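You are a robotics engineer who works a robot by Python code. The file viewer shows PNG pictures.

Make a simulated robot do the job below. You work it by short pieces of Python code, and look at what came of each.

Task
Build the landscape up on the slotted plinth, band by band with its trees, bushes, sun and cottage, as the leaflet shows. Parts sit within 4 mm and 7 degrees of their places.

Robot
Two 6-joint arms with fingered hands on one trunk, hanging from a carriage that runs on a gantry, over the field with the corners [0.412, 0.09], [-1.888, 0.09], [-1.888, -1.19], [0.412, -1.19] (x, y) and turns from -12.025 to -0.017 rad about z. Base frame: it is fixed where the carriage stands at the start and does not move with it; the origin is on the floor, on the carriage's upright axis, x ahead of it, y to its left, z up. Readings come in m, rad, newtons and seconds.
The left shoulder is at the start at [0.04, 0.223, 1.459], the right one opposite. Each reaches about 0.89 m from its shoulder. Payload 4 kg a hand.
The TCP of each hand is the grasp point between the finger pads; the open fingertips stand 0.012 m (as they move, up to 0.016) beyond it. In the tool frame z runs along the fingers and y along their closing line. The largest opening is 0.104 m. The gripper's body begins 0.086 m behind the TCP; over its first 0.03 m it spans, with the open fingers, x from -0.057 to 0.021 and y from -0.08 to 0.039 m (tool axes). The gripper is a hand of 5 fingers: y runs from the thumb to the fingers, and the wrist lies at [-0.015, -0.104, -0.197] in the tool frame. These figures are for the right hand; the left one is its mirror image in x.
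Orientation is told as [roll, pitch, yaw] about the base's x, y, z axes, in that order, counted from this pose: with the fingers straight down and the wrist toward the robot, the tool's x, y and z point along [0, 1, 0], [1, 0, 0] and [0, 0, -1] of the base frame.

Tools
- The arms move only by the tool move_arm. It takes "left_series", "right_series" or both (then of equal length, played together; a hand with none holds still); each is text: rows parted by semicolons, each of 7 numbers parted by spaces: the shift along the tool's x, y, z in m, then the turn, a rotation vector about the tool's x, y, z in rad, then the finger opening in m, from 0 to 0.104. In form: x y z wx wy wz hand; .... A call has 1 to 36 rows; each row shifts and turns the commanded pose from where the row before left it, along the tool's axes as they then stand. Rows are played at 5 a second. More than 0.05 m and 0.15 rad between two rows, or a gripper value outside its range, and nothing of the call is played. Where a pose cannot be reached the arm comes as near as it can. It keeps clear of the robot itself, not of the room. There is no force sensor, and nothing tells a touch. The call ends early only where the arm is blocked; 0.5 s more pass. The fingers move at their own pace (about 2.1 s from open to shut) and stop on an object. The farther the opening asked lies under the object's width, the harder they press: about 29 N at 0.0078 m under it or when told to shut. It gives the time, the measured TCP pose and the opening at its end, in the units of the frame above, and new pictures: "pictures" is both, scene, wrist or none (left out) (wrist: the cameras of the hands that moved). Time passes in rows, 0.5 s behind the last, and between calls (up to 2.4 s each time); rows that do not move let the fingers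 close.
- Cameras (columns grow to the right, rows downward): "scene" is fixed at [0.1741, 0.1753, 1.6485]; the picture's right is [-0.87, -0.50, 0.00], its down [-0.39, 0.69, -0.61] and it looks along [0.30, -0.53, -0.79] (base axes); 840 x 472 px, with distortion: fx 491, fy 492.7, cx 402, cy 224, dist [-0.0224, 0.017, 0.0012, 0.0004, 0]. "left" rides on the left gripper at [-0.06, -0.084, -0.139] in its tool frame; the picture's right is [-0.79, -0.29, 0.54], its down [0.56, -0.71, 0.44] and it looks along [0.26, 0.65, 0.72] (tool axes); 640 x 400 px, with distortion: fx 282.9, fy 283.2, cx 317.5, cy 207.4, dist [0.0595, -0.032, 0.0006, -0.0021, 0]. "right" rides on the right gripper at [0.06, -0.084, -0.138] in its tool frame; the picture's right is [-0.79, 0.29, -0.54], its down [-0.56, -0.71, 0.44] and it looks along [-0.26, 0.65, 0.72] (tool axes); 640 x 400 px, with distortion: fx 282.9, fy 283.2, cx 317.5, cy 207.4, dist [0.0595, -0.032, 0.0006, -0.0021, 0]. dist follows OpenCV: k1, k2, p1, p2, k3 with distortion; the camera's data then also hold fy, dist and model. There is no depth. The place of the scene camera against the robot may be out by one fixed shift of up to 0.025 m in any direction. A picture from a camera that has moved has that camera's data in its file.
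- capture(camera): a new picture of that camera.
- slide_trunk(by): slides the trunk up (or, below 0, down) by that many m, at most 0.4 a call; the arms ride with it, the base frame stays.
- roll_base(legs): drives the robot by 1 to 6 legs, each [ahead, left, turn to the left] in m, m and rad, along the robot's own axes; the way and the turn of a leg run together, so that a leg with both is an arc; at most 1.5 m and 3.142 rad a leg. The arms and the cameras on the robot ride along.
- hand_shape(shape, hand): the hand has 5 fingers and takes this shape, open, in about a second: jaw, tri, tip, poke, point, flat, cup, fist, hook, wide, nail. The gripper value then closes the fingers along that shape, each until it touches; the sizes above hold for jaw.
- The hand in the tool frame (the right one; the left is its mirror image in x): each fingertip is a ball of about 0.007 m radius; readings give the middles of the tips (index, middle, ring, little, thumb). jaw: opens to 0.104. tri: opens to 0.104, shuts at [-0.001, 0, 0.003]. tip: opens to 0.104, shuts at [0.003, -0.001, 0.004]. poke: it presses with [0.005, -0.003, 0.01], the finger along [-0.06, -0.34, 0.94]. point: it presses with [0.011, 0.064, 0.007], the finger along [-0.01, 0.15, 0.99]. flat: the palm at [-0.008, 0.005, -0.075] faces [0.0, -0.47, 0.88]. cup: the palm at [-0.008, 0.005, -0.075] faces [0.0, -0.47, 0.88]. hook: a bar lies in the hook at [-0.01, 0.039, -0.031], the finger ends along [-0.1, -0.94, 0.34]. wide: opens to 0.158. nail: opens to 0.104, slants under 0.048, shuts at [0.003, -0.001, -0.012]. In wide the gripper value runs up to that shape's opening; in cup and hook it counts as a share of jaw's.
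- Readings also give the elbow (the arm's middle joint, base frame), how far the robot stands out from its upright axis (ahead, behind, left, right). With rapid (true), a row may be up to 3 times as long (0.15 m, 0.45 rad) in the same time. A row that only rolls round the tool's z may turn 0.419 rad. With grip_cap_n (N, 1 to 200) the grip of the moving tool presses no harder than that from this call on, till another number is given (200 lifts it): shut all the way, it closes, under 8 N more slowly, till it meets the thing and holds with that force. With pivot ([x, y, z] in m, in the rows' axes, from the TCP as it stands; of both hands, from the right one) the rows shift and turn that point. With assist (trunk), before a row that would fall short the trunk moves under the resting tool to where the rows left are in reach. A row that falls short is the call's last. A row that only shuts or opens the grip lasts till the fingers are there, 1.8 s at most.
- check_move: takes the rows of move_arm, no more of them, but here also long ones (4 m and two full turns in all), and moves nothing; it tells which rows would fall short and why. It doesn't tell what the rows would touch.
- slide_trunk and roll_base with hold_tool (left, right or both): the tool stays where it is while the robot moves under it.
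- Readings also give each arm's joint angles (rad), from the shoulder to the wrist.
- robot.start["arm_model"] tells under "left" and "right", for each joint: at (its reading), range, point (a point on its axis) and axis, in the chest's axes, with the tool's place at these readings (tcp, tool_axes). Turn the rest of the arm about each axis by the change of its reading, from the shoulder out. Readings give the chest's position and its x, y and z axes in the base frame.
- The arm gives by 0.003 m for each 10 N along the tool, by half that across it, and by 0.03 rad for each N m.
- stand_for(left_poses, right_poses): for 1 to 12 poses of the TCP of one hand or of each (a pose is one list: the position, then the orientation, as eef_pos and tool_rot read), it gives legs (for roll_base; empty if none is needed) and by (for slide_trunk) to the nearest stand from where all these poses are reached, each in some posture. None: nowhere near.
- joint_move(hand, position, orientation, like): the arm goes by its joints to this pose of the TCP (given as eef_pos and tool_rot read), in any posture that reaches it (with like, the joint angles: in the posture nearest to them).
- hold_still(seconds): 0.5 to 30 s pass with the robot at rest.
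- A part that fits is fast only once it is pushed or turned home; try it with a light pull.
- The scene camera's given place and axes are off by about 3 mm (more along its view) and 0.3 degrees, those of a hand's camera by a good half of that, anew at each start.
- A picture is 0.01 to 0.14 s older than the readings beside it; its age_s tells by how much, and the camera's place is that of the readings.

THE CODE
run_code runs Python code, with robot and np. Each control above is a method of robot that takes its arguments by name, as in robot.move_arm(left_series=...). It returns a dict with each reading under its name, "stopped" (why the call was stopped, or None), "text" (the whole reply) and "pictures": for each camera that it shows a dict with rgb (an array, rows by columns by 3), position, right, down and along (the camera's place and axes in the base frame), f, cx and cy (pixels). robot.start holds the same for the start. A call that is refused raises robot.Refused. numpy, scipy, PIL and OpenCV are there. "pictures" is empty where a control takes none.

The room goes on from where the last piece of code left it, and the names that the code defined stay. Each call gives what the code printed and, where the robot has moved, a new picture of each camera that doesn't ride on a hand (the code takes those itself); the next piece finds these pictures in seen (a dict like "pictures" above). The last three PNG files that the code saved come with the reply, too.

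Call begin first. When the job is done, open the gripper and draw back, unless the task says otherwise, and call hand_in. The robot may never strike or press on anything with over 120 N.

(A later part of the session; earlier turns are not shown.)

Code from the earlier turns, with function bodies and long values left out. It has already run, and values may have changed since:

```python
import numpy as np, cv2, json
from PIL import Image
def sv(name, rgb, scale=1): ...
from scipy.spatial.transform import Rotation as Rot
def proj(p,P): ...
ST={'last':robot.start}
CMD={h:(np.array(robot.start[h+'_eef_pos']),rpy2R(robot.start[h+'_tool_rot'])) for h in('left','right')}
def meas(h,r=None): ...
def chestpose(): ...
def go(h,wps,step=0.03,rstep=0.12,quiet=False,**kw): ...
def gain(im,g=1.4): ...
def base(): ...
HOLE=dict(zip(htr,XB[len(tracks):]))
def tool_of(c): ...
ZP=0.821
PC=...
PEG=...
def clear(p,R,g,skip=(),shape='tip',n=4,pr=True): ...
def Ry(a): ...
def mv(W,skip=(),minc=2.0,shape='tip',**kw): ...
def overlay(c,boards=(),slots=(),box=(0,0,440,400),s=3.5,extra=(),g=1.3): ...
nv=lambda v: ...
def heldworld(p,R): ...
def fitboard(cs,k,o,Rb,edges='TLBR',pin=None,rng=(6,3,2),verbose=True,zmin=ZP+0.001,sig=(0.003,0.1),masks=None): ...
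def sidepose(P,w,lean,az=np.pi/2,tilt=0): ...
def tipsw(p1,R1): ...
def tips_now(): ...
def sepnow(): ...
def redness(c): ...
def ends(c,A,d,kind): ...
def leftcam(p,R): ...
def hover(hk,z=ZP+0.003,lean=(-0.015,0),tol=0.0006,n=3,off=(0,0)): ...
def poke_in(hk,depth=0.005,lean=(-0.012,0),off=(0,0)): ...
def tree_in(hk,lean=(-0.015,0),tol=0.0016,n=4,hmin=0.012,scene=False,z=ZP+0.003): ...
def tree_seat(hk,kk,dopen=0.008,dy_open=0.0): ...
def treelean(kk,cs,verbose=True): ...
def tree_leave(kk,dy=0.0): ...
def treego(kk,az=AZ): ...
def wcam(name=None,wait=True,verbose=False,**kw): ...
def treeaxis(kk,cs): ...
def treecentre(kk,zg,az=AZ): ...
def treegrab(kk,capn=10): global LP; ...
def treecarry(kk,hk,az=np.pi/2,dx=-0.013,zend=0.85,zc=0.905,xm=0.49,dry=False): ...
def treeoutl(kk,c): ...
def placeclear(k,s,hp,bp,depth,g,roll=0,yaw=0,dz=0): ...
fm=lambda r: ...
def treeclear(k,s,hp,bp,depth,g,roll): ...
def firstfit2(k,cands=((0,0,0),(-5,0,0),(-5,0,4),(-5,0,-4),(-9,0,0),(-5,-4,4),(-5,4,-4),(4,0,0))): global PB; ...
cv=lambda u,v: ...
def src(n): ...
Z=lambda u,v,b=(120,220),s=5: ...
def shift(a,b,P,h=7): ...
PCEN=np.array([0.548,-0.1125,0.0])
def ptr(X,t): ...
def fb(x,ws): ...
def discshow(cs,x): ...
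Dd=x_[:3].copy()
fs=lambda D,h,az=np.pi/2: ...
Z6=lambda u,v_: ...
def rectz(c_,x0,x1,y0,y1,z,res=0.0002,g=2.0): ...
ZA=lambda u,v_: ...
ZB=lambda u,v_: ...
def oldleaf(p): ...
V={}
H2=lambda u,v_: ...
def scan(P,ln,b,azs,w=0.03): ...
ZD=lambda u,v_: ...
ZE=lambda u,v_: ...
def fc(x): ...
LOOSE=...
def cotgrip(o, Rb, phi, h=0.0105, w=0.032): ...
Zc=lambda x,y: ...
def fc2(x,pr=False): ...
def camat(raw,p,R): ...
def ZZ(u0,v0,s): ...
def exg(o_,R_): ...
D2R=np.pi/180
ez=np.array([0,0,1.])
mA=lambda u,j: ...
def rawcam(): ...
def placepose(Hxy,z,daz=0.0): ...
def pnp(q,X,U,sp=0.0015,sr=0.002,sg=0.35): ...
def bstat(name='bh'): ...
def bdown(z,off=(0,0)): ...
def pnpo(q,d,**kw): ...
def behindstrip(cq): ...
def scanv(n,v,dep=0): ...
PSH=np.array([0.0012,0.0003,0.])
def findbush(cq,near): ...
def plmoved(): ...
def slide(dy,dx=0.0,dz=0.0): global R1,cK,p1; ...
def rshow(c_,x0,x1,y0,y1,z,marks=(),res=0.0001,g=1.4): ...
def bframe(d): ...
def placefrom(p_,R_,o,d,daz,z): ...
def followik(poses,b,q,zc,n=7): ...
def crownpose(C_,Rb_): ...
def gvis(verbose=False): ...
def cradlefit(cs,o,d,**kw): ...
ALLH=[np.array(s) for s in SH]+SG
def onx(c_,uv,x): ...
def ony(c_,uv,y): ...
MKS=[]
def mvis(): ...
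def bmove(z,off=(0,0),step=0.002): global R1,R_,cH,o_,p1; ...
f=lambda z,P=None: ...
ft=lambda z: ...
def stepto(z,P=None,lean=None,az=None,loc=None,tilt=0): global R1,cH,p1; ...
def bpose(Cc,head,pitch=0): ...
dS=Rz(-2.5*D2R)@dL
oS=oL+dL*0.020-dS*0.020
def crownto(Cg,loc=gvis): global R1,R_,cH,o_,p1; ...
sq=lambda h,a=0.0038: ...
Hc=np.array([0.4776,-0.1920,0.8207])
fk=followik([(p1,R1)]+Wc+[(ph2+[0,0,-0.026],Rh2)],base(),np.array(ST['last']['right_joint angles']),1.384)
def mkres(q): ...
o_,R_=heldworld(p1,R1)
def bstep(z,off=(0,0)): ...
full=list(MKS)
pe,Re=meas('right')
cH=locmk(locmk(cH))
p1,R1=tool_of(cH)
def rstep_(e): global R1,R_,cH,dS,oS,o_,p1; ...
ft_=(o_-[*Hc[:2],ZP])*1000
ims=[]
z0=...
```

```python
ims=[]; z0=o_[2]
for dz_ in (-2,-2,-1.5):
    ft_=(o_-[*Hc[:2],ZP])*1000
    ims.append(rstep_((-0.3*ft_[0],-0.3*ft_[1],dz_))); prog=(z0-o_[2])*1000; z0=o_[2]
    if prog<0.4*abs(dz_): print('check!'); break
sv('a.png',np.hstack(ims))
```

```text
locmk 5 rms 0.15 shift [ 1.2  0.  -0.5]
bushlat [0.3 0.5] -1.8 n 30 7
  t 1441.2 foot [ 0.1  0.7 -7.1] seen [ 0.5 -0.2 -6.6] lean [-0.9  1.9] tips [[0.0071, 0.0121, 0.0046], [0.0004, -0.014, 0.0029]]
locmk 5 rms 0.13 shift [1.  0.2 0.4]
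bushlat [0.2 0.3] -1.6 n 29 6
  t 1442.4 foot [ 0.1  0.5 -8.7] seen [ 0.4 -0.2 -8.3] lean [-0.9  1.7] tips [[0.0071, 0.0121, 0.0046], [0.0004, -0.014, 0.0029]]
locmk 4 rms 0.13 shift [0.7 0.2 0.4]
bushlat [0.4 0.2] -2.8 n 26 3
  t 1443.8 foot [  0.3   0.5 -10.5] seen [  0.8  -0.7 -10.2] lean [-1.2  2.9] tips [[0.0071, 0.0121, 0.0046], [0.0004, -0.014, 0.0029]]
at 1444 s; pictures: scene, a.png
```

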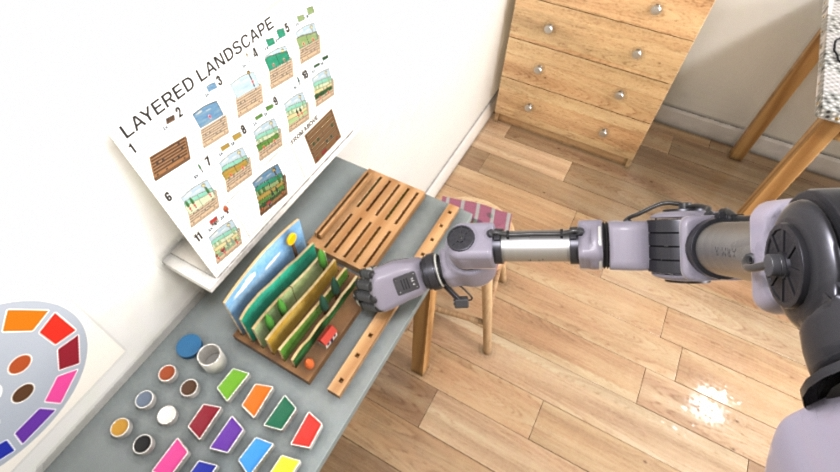

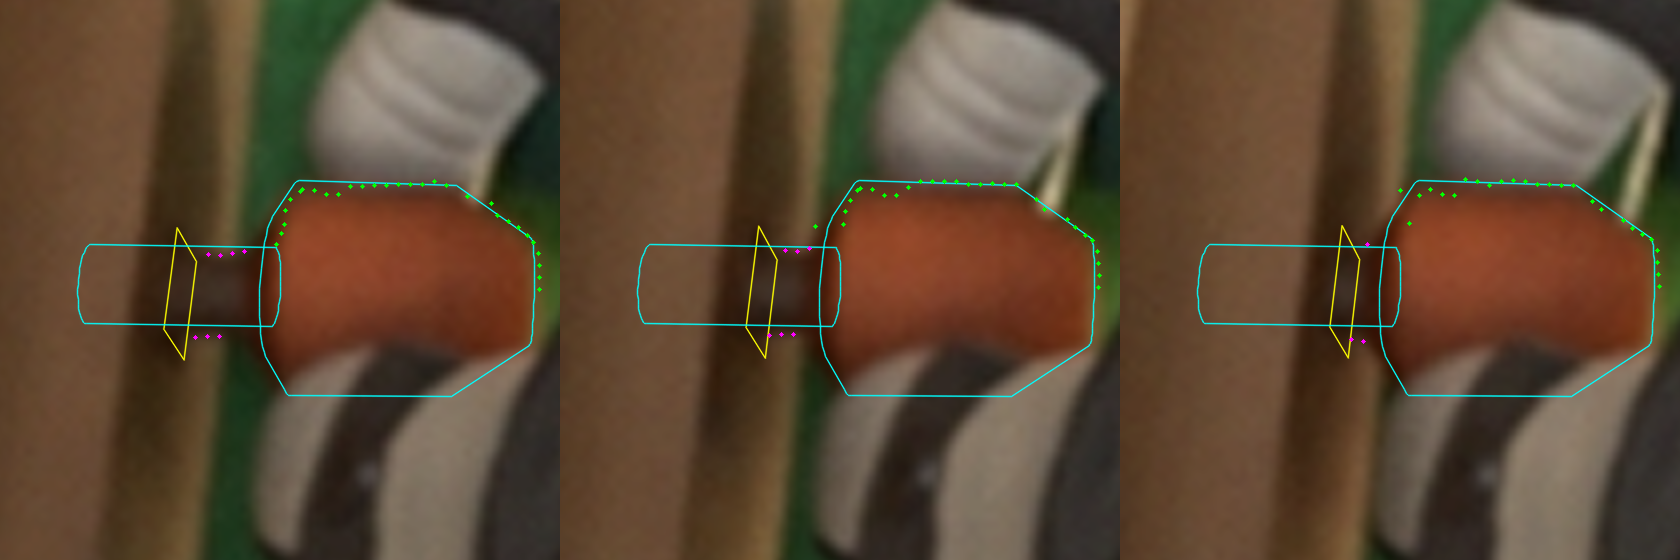

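```python
im0=rstep_((0,-0.1,-1.0)); CMD['right']=(p1,R1)
go('right',[(None,None,0.016,2),(p1+[0,0,0.001],None,0.024,3)],quiet=True); cO,(pO,RO)=mvis(); print(sepnow(),tipsw(pO,RO))
LOOSE['bush1']=(np.array([Hc[0],Hc[1],ZP-0.0118]),ez.copy())
mv([(p1+[-0.004,0,0.006],R1),(p1+[-0.016,0,0.018],R1),(p1+[-0.020,-0.002,0.034],R1)],step=0.005,quiet=True,minc=0.5)
cF,(p1,R1)=mvis(); CMD['right']=(p1,R1)
sv('b.png',np.hstack([bushshow(c_,*LOOSE['bush1'],w=80,s=8,g=1.8) for c_ in (cO,cF)]))
Image.fromarray(gain(cF['rgb'],1.4)).resize((1280,800)).save('c.png')
```

```text
locmk 4 rms 0.15 shift [1.3 0.8 0. ]
bushlat [0.4 0.3] -3.5 n 24 2
  t 1445.2 foot [  0.9  -0.2 -11.5] seen [  1.4  -1.8 -11.2] lean [-1.5  3.5] tips [[0.0071, 0.0121, 0.0046], [0.0004, -0.014, 0.0029]]
locmk 4 rms 0.15 shift [-0.5  0.4  0.1]
0.03891285134759467 [[ 0.4812 -0.1717  0.8338]
 [ 0.4749 -0.2101  0.8324]]
path clearance (4.1, 'plinth', 'thumb0')
locmk 6 rms 0.11 shift [-0.1  0.4  0.1]
at 1451 s; pictures: scene, b.png, c.png
```

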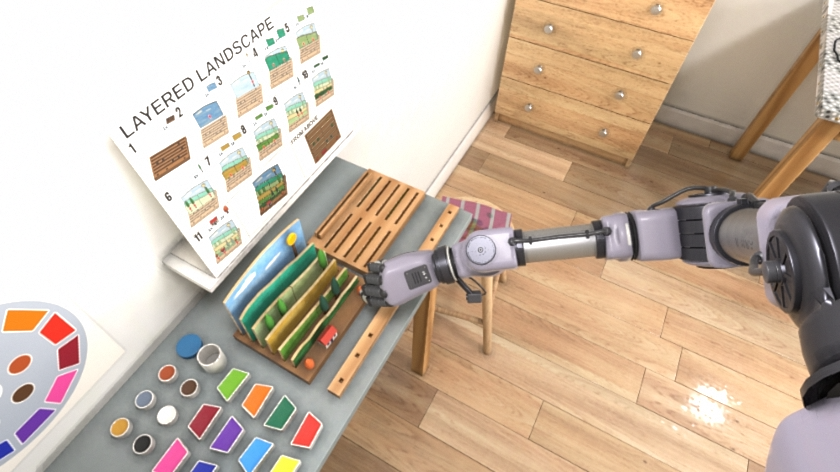

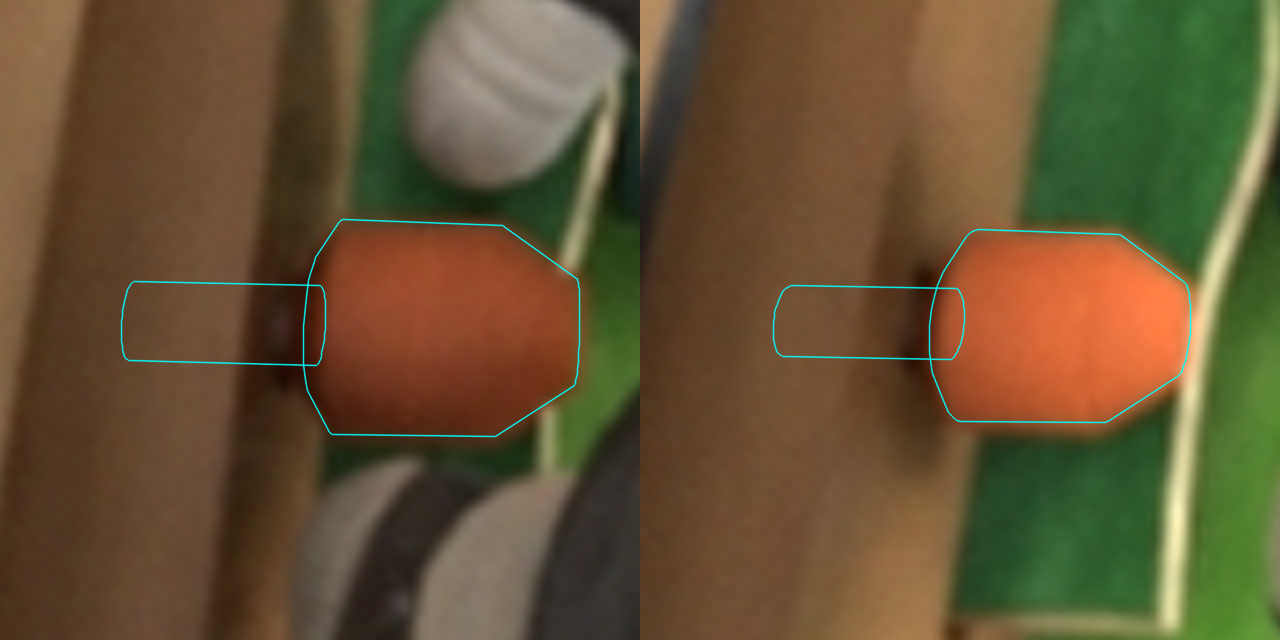

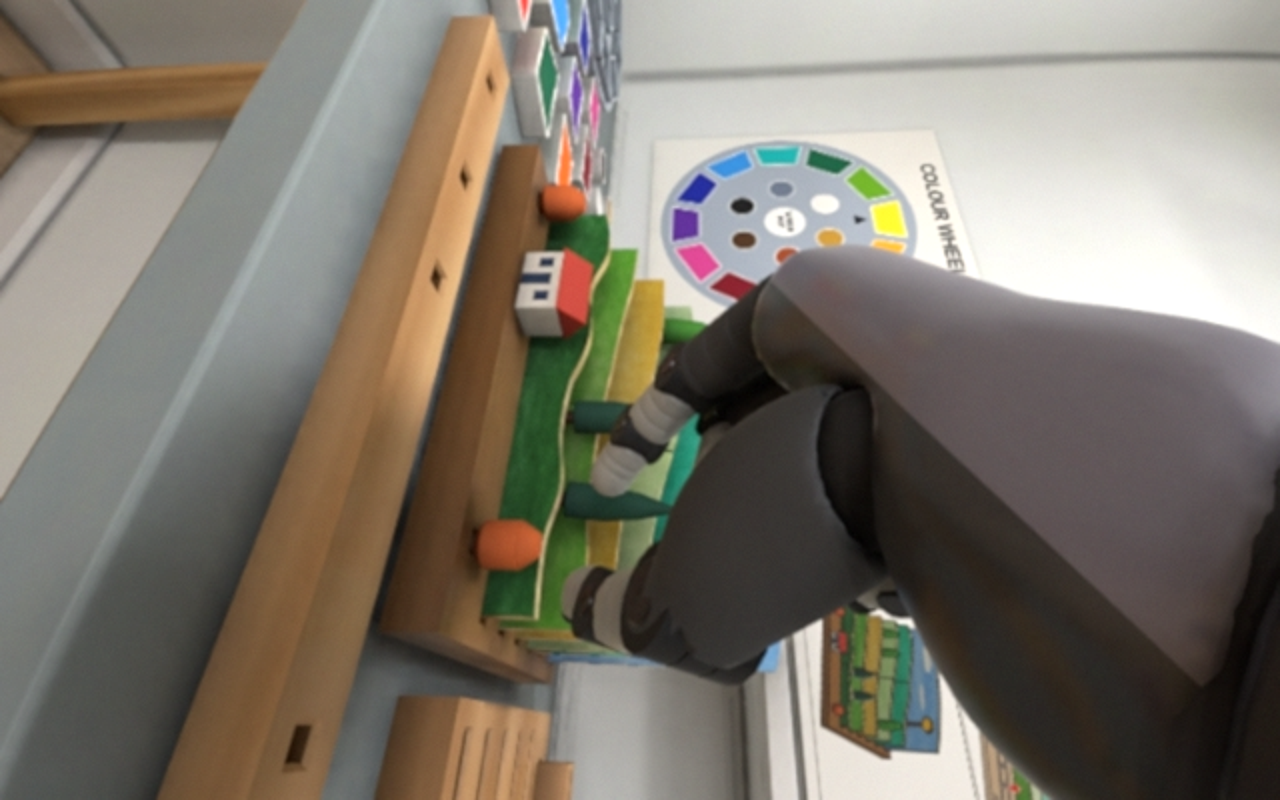

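```python
mv([sidepose((0.44,-0.21,0.90),0.014,35*D2R,az=85*D2R)],step=0.015,quiet=True)
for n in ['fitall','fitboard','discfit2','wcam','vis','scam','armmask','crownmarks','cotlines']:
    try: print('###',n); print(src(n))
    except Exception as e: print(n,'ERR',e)
print(type(V),[ (np.round(v_['position'],3),np.round(v_['along'],2)) for v_ in (V.values() if isinstance(V,dict) else V)] )
```

```text
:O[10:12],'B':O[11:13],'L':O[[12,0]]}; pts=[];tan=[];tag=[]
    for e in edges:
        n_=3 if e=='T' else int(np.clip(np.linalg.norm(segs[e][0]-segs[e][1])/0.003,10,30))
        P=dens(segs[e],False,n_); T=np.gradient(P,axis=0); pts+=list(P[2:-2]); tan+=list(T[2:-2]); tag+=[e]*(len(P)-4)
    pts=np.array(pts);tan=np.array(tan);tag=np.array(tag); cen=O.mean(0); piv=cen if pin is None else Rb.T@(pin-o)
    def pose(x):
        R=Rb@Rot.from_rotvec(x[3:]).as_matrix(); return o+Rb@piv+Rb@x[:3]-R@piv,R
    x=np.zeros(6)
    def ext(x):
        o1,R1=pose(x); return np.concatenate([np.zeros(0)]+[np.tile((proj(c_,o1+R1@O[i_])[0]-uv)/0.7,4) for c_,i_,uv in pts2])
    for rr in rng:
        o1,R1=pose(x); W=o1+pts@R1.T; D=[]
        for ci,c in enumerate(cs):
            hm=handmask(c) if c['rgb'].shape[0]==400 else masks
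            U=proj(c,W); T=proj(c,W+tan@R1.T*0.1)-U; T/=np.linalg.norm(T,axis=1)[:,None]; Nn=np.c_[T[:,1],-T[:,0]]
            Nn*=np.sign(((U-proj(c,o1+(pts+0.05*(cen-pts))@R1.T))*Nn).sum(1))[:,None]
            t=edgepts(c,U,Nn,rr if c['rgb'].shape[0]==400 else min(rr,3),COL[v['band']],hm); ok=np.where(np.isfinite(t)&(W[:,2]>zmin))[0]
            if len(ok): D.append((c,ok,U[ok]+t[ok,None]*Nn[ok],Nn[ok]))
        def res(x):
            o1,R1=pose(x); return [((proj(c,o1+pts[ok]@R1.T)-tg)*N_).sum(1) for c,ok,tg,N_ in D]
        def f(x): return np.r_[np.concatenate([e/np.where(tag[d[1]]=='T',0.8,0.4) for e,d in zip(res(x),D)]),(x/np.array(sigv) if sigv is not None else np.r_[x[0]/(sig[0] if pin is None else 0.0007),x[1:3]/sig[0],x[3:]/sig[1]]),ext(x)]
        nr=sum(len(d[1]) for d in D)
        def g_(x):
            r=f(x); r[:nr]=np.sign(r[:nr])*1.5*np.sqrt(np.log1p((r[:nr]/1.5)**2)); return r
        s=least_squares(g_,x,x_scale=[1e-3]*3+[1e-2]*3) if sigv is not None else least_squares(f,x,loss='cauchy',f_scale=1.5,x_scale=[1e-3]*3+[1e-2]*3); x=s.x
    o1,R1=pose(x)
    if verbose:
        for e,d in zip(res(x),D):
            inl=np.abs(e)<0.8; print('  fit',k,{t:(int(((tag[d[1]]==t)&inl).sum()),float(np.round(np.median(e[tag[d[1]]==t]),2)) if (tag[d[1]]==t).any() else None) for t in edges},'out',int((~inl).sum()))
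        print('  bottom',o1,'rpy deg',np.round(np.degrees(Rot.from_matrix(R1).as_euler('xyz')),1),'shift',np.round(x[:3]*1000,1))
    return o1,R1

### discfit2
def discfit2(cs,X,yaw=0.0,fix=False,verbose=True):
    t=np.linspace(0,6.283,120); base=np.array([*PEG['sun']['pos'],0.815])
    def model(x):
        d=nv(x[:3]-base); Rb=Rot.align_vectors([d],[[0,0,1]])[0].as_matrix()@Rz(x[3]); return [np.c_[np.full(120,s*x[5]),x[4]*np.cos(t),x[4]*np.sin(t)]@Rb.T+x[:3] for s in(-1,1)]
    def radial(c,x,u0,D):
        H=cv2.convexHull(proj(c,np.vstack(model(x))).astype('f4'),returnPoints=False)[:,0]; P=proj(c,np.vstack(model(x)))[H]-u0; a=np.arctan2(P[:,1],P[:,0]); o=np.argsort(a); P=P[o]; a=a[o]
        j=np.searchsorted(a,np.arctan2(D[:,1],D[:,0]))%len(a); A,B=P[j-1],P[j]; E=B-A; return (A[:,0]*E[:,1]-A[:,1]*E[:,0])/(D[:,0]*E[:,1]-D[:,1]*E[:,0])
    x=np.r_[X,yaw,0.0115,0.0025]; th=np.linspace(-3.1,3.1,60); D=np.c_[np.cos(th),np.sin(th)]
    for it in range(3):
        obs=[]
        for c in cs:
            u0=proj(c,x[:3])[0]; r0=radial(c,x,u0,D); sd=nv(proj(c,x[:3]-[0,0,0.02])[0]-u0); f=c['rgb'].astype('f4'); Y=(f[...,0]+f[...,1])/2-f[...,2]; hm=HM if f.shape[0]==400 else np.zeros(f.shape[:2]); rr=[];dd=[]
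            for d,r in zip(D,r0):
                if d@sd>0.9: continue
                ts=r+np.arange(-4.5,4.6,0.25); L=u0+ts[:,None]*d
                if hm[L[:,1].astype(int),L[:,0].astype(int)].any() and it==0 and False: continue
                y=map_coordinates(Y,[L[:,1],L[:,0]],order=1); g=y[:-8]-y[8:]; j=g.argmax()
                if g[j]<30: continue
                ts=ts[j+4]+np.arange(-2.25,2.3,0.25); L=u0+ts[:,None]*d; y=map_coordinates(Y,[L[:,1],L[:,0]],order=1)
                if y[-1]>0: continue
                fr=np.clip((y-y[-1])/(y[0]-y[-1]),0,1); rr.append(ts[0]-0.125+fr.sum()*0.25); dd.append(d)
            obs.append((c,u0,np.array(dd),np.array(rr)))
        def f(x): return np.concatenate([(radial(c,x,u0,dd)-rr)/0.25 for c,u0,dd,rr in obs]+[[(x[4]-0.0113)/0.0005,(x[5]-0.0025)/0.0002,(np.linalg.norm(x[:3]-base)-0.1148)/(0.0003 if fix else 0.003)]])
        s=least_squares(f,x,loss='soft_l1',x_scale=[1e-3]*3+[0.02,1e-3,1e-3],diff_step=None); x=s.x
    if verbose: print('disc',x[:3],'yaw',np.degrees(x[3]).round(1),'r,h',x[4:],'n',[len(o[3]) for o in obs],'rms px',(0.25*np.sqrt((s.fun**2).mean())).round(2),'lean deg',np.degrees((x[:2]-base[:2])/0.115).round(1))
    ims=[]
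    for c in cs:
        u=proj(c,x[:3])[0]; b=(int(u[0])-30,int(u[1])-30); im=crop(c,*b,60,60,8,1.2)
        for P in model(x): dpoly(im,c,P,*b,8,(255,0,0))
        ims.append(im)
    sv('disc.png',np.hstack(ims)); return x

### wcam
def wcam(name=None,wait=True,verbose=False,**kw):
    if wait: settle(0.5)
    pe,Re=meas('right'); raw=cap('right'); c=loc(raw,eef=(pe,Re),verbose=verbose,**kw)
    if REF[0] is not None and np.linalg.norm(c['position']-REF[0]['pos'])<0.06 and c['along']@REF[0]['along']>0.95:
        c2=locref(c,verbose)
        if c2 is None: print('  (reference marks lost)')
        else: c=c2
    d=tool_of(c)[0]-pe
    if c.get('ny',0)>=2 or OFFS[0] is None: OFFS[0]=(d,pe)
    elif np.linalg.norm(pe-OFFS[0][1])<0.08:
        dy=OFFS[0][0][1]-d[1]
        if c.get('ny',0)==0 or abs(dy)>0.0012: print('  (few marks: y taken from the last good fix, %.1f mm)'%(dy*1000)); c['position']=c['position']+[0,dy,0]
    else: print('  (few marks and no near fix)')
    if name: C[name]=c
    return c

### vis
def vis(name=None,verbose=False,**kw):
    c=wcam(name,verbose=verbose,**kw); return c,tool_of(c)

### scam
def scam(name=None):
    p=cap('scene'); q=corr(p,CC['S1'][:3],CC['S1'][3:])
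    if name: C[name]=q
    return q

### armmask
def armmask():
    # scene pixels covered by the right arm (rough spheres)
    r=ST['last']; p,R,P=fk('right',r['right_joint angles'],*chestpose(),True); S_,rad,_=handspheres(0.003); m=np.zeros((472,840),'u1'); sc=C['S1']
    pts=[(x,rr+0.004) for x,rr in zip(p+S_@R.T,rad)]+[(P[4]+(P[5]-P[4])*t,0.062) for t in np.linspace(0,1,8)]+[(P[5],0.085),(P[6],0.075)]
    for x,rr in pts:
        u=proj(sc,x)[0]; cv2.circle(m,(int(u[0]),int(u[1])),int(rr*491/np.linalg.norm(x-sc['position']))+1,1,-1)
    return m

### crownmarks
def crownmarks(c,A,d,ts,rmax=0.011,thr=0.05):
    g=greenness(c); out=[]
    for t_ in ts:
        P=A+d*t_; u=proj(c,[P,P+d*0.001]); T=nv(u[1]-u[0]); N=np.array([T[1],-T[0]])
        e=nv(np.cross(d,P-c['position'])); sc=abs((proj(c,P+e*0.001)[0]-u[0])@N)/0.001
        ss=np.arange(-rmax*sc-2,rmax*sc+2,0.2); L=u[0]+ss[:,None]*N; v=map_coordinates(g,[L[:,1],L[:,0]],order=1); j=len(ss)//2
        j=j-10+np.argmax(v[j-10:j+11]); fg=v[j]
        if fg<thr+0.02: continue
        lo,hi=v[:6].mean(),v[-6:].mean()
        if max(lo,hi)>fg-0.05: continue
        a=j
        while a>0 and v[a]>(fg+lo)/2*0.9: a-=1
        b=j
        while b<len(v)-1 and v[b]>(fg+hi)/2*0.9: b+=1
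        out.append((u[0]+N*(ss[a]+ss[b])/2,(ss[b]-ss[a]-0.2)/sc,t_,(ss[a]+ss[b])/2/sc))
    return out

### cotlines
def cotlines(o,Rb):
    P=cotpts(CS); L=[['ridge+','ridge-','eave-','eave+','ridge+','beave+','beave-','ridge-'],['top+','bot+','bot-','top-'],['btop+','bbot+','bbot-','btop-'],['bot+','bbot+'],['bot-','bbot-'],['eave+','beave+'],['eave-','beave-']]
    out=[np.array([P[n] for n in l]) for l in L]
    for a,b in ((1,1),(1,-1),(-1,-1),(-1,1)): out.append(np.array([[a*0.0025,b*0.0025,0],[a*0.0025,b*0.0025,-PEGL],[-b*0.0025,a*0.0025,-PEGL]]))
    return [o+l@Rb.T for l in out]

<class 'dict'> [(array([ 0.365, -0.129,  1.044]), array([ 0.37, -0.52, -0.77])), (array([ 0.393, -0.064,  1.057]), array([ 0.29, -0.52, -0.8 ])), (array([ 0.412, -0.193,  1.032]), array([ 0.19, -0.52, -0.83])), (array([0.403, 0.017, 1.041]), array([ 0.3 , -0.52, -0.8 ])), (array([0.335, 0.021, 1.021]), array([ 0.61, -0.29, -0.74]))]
at 1452 s; pictures: scene
```

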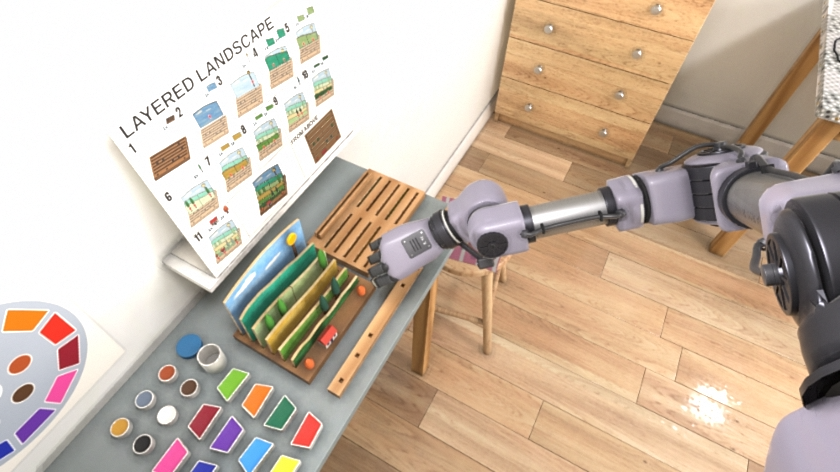

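```python
for n_,v_ in PC.items(): print(n_,{a:(np.round(b,4) if not isinstance(b,str) and b is not None else b) for a,b in v_.items() if a!='top'}, round(float(np.max(v_['top'])),4))
for n_,v_ in PEG.items(): print(n_,v_)
print(HOLE,PCEN,PSH,Dd)
```

```text
sky {'x': np.float64(0.6232), 'y': np.float64(-0.3598), 'L': np.float64(0.199), 'band': 'sky', 'side': np.int64(0), 'pos': array([ 0.6183, -0.1125]), 'dest': array([ 0.6183, -0.1125]), 'lean': np.float64(-0.002), 'dz': np.float64(0.0023)} 0.9528
tealL {'x': np.float64(0.599), 'y': np.float64(-0.4207), 'L': np.float64(0.0994), 'band': 'teal', 'side': np.int64(1), 'pos': array([ 0.5944, -0.0619]), 'dest': array([ 0.5944, -0.0625]), 'lean': np.float64(-0.0049), 'dz': np.float64(0.0023)} 0.9133
tealR {'x': np.float64(0.599), 'y': np.float64(-0.2982), 'L': np.float64(0.0994), 'band': 'teal', 'side': np.int64(-1), 'pos': array([ 0.5944, -0.1622]), 'dest': array([ 0.5944, -0.1625]), 'dz': np.float64(0.0023), 'lean': np.float64(-0.0004)} 0.9028
lgL {'x': np.float64(0.5752), 'y': np.float64(-0.2982), 'L': np.float64(0.0994), 'band': 'lg', 'side': np.int64(1), 'pos': array([ 0.5706, -0.0619]), 'dest': array([ 0.5706, -0.0625]), 'dz': np.float64(0.0023), 'lean': np.float64(-0.0182)} 0.8978
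lgR {'x': np.float64(0.5752), 'y': np.float64(-0.4207), 'L': np.float64(0.0994), 'band': 'lg', 'side': np.int64(-1), 'pos': array([ 0.5706, -0.1625]), 'dest': array([ 0.5706, -0.1625]), 'dz': np.float64(0.0023), 'lean': np.float64(0.0046)} 0.8853
yelL {'x': np.float64(0.5512), 'y': np.float64(-0.4207), 'L': np.float64(0.0994), 'band': 'yel', 'side': np.int64(1), 'pos': array([ 0.5468, -0.0617]), 'dest': array([ 0.5468, -0.0625]), 'dz': np.float64(0.0023), 'lean': np.float64(0.0391)} 0.8788
yelR {'x': np.float64(0.5273), 'y': np.float64(-0.2982), 'L': np.float64(0.0994), 'band': 'yel', 'side': np.int64(-1), 'pos': array([ 0.5468, -0.1617]), 'dest': array([ 0.5468, -0.1625]), 'dz': np.float64(0.0023), 'lean': np.float64(0.0246)} 0.8673
grnL {'x': np.float64(0.5512), 'y': np.float64(-0.2982), 'L': np.float64(0.0994), 'band': 'grn', 'side': np.int64(1), 'pos': array([ 0.5229, -0.0615]), 'dest': array([ 0.5229, -0.0625]), 'dz': np.float64(0.0023), 'lean': np.float64(0.0143)} 0.8643
grnR {'x': np.float64(0.5273), 'y': np.float64(-0.4207), 'L': np.float64(0.0994), 'band': 'grn', 'side': np.int64(-1), 'pos': array([ 0.5229, -0.1618]), 'dest': array([ 0.5229, -0.1625]), 'dz': np.float64(0.0023), 'lean': np.float64(0.0402)} 0.8523
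dgL {'x': np.float64(0.5034), 'y': np.float64(-0.4207), 'L': np.float64(0.0994), 'band': 'dg', 'side': np.int64(1), 'pos': array([ 0.499 , -0.0619]), 'dest': array([ 0.499 , -0.0625]), 'dz': np.float64(0.0023), 'lean': np.float64(0.0519)} 0.8513
dgR {'x': np.float64(0.5034), 'y': np.float64(-0.2982), 'L': np.float64(0.0994), 'band': 'dg', 'side': np.int64(-1), 'pos': array([ 0.499 , -0.1625]), 'dest': array([ 0.499 , -0.1625]), 'dz': np.float64(0.0023), 'lean': np.float64(0.0589)} 0.8416
sun {'pos': array([ 0.6064, -0.1743]), 'kind': 'sun', 'lean': array([0.0156, 0.0004])}
t1 {'pos': array([ 0.5587, -0.1903]), 'kind': 't', 'dz': 0.004, 'lean': array([ 0., -0.])}
t2 {'pos': array([ 0.5584, -0.0727]), 'kind': 't', 'dz': 0.004, 'lean': array([0.0105, 0.007 ])}
t3 {'pos': array([ 0.5586, -0.0387]), 'kind': 't', 'dz': 0.004, 'lean': array([ 0.0114, -0.0025])}
d1 {'pos': array([ 0.511 , -0.1603]), 'kind': 'd', 'dz': 0.004, 'lean': array([ 0.0608, -0.0176])}
d2 {'pos': array([ 0.5109, -0.1245]), 'kind': 'd', 'dz': 0.004, 'lean': array([0.0095, 0.0054])}
{'sun': array([ 0.6064, -0.1743,  0.8205]), 't1': array([ 0.5586, -0.0387,  0.8207]), 't2': array([ 0.5584, -0.0727,  0.8208]), 't3': array([ 0.5587, -0.1903,  0.8206]), 'd1': array([ 0.5109, -0.1245,  0.8207]), 'd2': array([ 0.511 , -0.1603,  0.8207]), 'b1': array([ 0.4769, -0.0265,  0.8205]), 'cot': array([ 0.4769, -0.0825,  0.8205]), 'b2': array([ 0.4779, -0.1918,  0.8207])} [ 0.548  -0.1125  0.    ] [0.0012 0.0003 0.    ] [ 0.6    -0.1819  0.9298]
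at 1452 s; pictures: none, as the robot has not moved
```

```python
def campose(p,R):
    c0=camat(cH,p,R); return c0
cands={'S1':sidepose((0.44,-0.26,0.895),0.014,10*D2R,az=50*D2R),'S2':sidepose((0.50,-0.325,0.87),0.014,-37*D2R,az=0),
'S3':sidepose((0.445,-0.22,0.90),0.014,-15*D2R,az=5*D2R),'S4':sidepose((0.45,-0.15,0.93),0.014,5*D2R,az=0),'S5':sidepose((0.44,-0.10,0.92),0.014,10*D2R,az=-30*D2R),'S6':sidepose((0.445,-0.06,0.90),0.014,15*D2R,az=-50*D2R)}
qn=np.array(ST['last']['right_joint angles']); prev=CMD['right']
Pts=np.array([[0.499,-0.012,0.83],[0.618,-0.012,0.93],[0.618,-0.212,0.93],[0.499,-0.212,0.83]])
for n_,(p,R) in cands.items():
    c_=campose(p,R); fk_=followik([prev,(p,R)],base(),qn,1.384,n=12)
    print(n_,np.round(c_['position'],3),np.round(proj(c_,Pts)).tolist(),clear(p,R,0.024,pr=False)[:1],fk_)
    if fk_ is not None: qn=fk_[0]; prev=(p,R)
```

```text
Traceback (most recent call last):
  File "code379", line 6, in followik
    q2_,e,mg=tryik(pa+(pb-pa)*t,Ra@Rot.from_rotvec(rv*t).as_matrix(),b,q,zc); mx=max(mx,np.abs(q2_-q).max()); q=q2_; worst=min(worst,mg); err=max(err,e); m6=min(m6,abs(q[5]))
             ~~~~~^^^^^^^^^^^^^^^^^^^^^^^^^^^^^^^^^^^^^^^^^^^^^^^^^^^^^^^^^^
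  File "code141", line 4, in tryik
    q,e=ik('right',p,R,q_now if q0 is None else q0,np.array([b[0],b[1],zc]),Rz(b[2])); idx=[0,1,3,4,5,6]
        ~~^^^^^^^^^^^^^^^^^^^^^^^^^^^^^^^^^^^^^^^^^^^^^^^^^^^^^^^^^^^^^^^^^^^^^^^^^^^
  File "code3", line 60, in ik
    s=least_squares(f,np.clip(q0[idx],rg[:,0]+1e-4,rg[:,1]-1e-4),bounds=(rg[:,0],rg[:,1]))
  File "code3", line 58, in f
    q=np.zeros(7);q[idx]=x; a,B=fk(h,q,chest,cR)
                                ~~^^^^^^^^^^^^^^
TypeError: 'tuple' object is not callable
at 1452 s; pictures: none, as the robot has not moved
```

```python
import linecache,gc,types
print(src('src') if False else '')
L_=linecache.getlines('code3'); print(len(L_)); print(''.join(L_[40:64]))
print([f_ for f_ in gc.get_objects() if isinstance(f_,types.FunctionType) and f_.__name__=='fk'])
```

```text
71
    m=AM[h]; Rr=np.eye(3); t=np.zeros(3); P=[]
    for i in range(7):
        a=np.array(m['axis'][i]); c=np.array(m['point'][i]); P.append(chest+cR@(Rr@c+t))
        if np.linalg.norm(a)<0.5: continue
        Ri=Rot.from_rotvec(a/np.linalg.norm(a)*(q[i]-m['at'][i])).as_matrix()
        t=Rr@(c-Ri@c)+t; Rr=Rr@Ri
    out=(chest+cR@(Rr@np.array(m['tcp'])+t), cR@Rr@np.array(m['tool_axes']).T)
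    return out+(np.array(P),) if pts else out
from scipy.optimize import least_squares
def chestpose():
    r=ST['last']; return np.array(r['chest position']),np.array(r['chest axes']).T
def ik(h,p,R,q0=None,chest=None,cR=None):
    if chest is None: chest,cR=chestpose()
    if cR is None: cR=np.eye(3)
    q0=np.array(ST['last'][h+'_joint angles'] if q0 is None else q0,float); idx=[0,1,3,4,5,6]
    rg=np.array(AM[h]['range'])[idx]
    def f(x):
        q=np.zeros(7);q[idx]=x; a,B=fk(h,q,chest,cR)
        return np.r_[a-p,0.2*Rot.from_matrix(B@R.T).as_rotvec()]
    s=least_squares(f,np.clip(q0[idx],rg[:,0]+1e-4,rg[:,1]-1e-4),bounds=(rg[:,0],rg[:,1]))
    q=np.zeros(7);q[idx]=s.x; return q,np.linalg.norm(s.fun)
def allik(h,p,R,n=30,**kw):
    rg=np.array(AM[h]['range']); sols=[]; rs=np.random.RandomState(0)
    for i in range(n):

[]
at 1452 s; pictures: none, as the robot has not moved
```

```python
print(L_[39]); exec(''.join(L_[39:48]),globals())
print(fk('right',ST['last']['right_joint angles'],*chestpose())[0],ST['last']['right_eef_pos'])
qn=np.array(ST['last']['right_joint angles']); prev=CMD['right']
for n_,(p,R) in cands.items():
    c_=campose(p,R); fk_=followik([prev,(p,R)],base(),qn,1.384,n=12)
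    print(n_,np.round(c_['position'],3),np.round(proj(c_,Pts)).tolist(),clear(p,R,0.024,pr=False)[:1],fk_)
    if fk_ is not None: qn=fk_[0]; prev=(p,R)
```

```text
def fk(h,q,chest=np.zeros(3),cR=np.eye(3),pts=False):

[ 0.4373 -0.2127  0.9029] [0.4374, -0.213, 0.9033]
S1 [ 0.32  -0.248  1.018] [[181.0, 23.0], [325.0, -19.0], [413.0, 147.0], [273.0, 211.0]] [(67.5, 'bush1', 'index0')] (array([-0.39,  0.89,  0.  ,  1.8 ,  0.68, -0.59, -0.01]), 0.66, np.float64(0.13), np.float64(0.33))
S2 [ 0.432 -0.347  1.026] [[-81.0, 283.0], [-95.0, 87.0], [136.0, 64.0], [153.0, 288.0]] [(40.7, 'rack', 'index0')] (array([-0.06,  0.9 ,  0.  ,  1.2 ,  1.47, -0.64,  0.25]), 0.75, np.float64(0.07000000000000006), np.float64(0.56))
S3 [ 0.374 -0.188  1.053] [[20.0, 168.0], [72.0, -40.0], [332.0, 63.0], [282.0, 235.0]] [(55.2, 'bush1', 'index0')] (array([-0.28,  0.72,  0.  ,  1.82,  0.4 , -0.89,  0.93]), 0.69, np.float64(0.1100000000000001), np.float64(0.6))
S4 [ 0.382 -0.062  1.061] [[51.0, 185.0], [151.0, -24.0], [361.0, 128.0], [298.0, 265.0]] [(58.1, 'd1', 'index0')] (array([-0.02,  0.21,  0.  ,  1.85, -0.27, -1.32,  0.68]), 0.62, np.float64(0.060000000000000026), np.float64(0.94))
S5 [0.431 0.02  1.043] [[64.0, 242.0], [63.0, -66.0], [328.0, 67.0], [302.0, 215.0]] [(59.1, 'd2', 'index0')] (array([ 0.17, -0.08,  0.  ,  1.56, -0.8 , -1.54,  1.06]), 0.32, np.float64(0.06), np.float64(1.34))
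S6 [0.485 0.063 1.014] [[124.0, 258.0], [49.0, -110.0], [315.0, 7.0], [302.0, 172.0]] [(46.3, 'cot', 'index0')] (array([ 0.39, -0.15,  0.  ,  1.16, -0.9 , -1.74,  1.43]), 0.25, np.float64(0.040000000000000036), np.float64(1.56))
at 1452 s; pictures: none, as the robot has not moved
```

```python
SV={}
for n_,w_ in cands.items():
    mv([w_],step=0.025,quiet=True,minc=15); q=rawcam(); q['position']=q['position']+[-0.0003,0.001,0]
    o=loch(q,ALLH,verbose=False); o=loch(o,ALLH,sp=0.002)
    if n_=='S2': o=locref(o,True) or o
    SV[n_]=o
sv('a.png',np.vstack([np.hstack([gain(SV[a]['rgb'],1.3) for a in r_]) for r_ in (('S1','S2'),('S3','S4'),('S5','S6'))]))
```

```text
path clearance (56.9, 'bush1', 'index0')
loch 5 res [ 0.   0.  -0.2 -0.1  0.1  0.1  0.2 -0.1 -0.2  0. ] tool shift [ 0.1  0.  -0.1]
path clearance (40.7, 'rack', 'index0')
loch: too few 0
locref 6 [1.0, 0.99, 1.0, 0.99, 0.99, 1.0] corr [-1.3  1.8  0.9 -1.8 -0.2  0.3] rms 0.09
path clearance (41.7, 'rack', 'index0')
loch 5 res [-0.2  0.   0.4 -0.  -0.1 -0.  -0.   0.1  0.  -0. ] tool shift [ 0. -0. -0.]
path clearance (53.5, 'd1', 'index0')
loch 5 res [-0.1  0.2  0.2 -0.2 -0.1 -0.1 -0.1 -0.   0.1  0.2] tool shift [-0.  0.  0.]
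path clearance (54.8, 'd2', 'index0')
loch 3 res [ 0.1 -0.1 -0.3  0.2  0.2 -0.1] tool shift [-0.  -0.1 -0.2]
path clearance (46.3, 'cot', 'index0')
loch 3 res [ 0.  -0.1 -0.1  0.2  0.1 -0.1] tool shift [-0.1 -0.2 -0.3]
at 1464 s; pictures: scene, a.png
```

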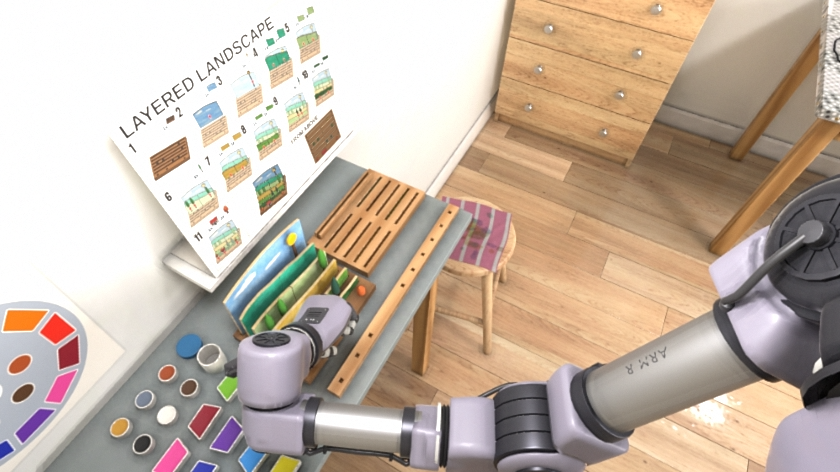

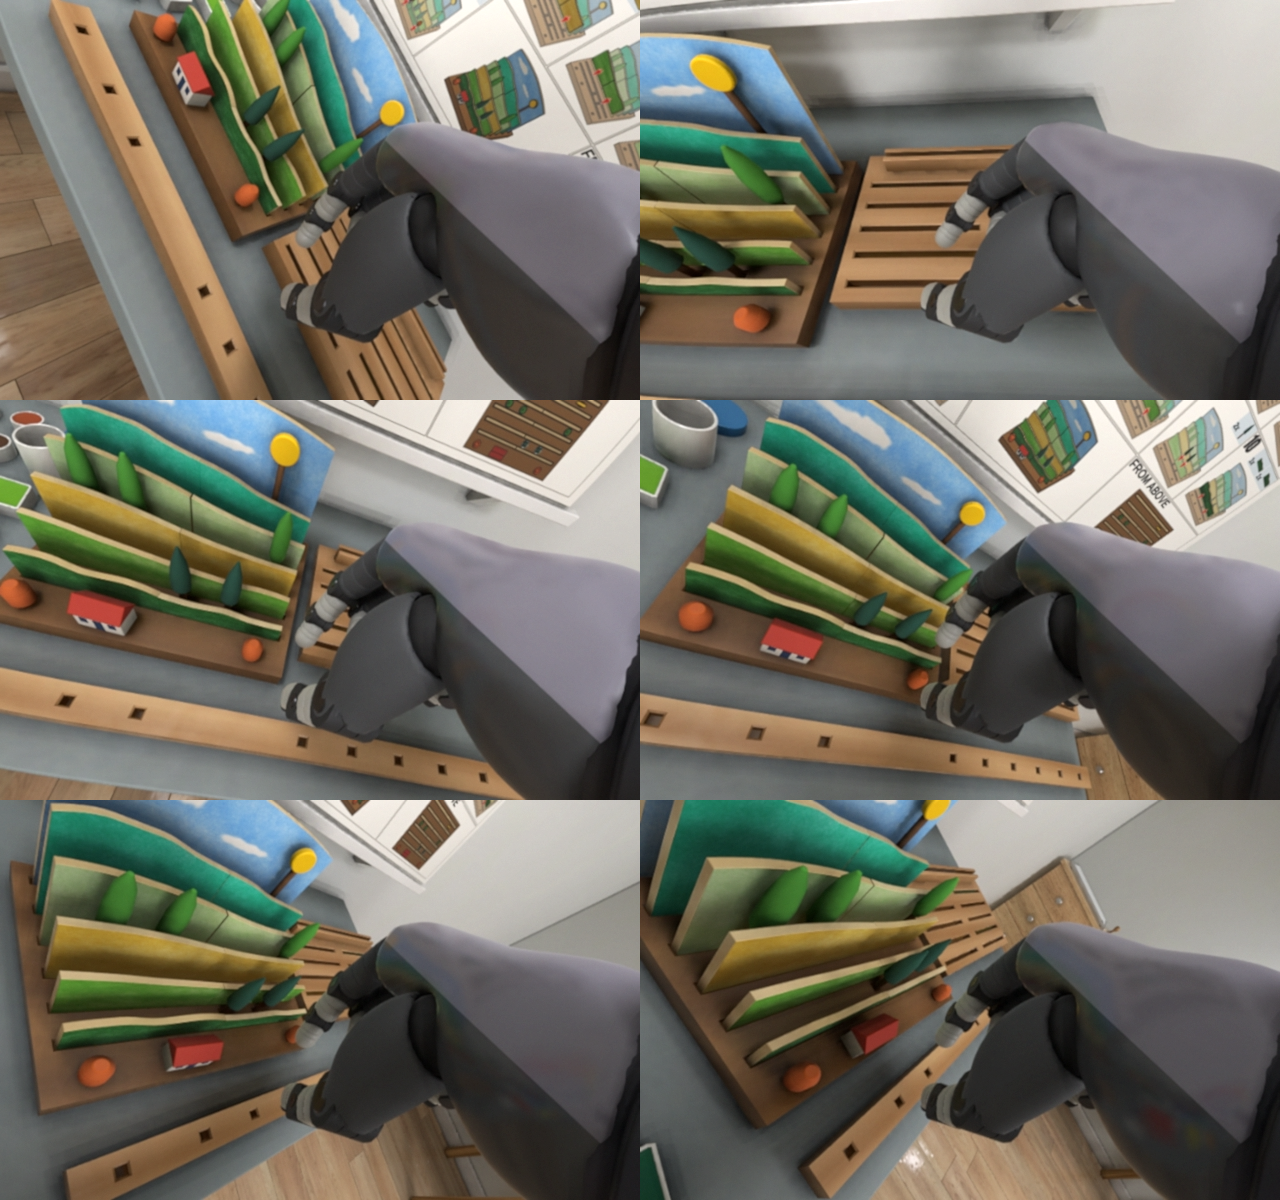

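```python
SVp={}
for n_,c_ in SV.items(): d_=dict(c_); d_['position']=c_['position']-PSH; SVp[n_]=d_
cs_=list(SVp.values()); FIN={}
for n_ in PC:
    v_=PC[n_]; piv_=np.array([*v_['pos'],0.815]); Rb_=Ry(v_['lean']); o0_=piv_+Rb_@[0,0,-0.006]
    of_,Rf_=fitboard(cs_,n_,o0_,Rb_,edges='TLR',masks=None,pin=piv_,rng=(4,3,2),zmin=ZP+0.003,sigv=(0.0003,0.002,0.002,0.02,0.05,0.005),verbose=False)
    FIN[n_]=(of_,Rf_); print(n_,'foot-dest mm',np.round((of_-[*v_['dest'],0.809])*1000,1),'rpy',np.round(np.degrees(Rot.from_matrix(Rf_).as_euler('xyz')),1))
for n_ in ('t1','t2','t3','d1','d2'): treelean(n_,cs_)
base_=np.array([*PEG['sun']['pos'],0.815]); xs_=discfit2([SVp[a] for a in ('S1','S2','S3','S4','S5')],base_+0.1148*nv([*PEG['sun']['lean'],1]))
sv('a.png',overlay(SVp['S3'],[(n_,*FIN[n_]) for n_ in PC],box=(0,0,360,300),s=3.6))
sv('b.png',overlay(SVp['S5'],[(n_,*FIN[n_]) for n_ in PC],box=(0,0,360,330),s=3.4))
```

```text
sky foot-dest mm [-0.5 -0.2 -1. ] rpy [-0.   0.1  0.3]
tealL foot-dest mm [ 0.9  0.5 -1.4] rpy [-0.   0.   0.7]
tealR foot-dest mm [0.7 3.  0. ] rpy [ 0.9 -1.   0.4]
lgL foot-dest mm [-0.2  0.1 -0.6] rpy [-0.6 -0.5 -0.7]
lgR foot-dest mm [-0.3 -0.7 -0.4] rpy [-1.   0.   0.1]
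yelL foot-dest mm [-0.5  0.7 -0.6] rpy [-0.2  0.2 -0.1]
yelR foot-dest mm [-0.1  0.6 -0.3] rpy [-0.6  0.2 -0. ]
grnL foot-dest mm [-0.4  0.6 -0. ] rpy [-0.3  0.1  0. ]
grnR foot-dest mm [ 0.2  0.9 -0.4] rpy [-0.3  0.1 -0.8]
dgL foot-dest mm [-0.   0.7  0.8] rpy [ 0.3 -0.   0.2]
dgR foot-dest mm [0.2 1.3 1.1] rpy [-0.3 -1.6 -0.4]
t1 lean deg [0. 0.] n [5, 4, 7, 6, 12, 12]
t2 lean deg [0.3 0.8] n [6, 0, 6, 9, 9, 9]
t3 lean deg [0.3 0.2] n [6, 0, 6, 9, 9, 4]
d1 lean deg [ 2.7 -3.5] n [5, 6, 5, 2, 3, 8]
d2 lean deg [0.2 1. ] n [5, 5, 3, 2, 5, 6]
disc [ 0.6065 -0.1737  0.9295] yaw 1.7 r,h [0.0115 0.0021] n [52, 51, 52, 51, 50] rms px 0.32 lean deg [0.  0.3]
at 1464 s; pictures: a.png, b.png
```

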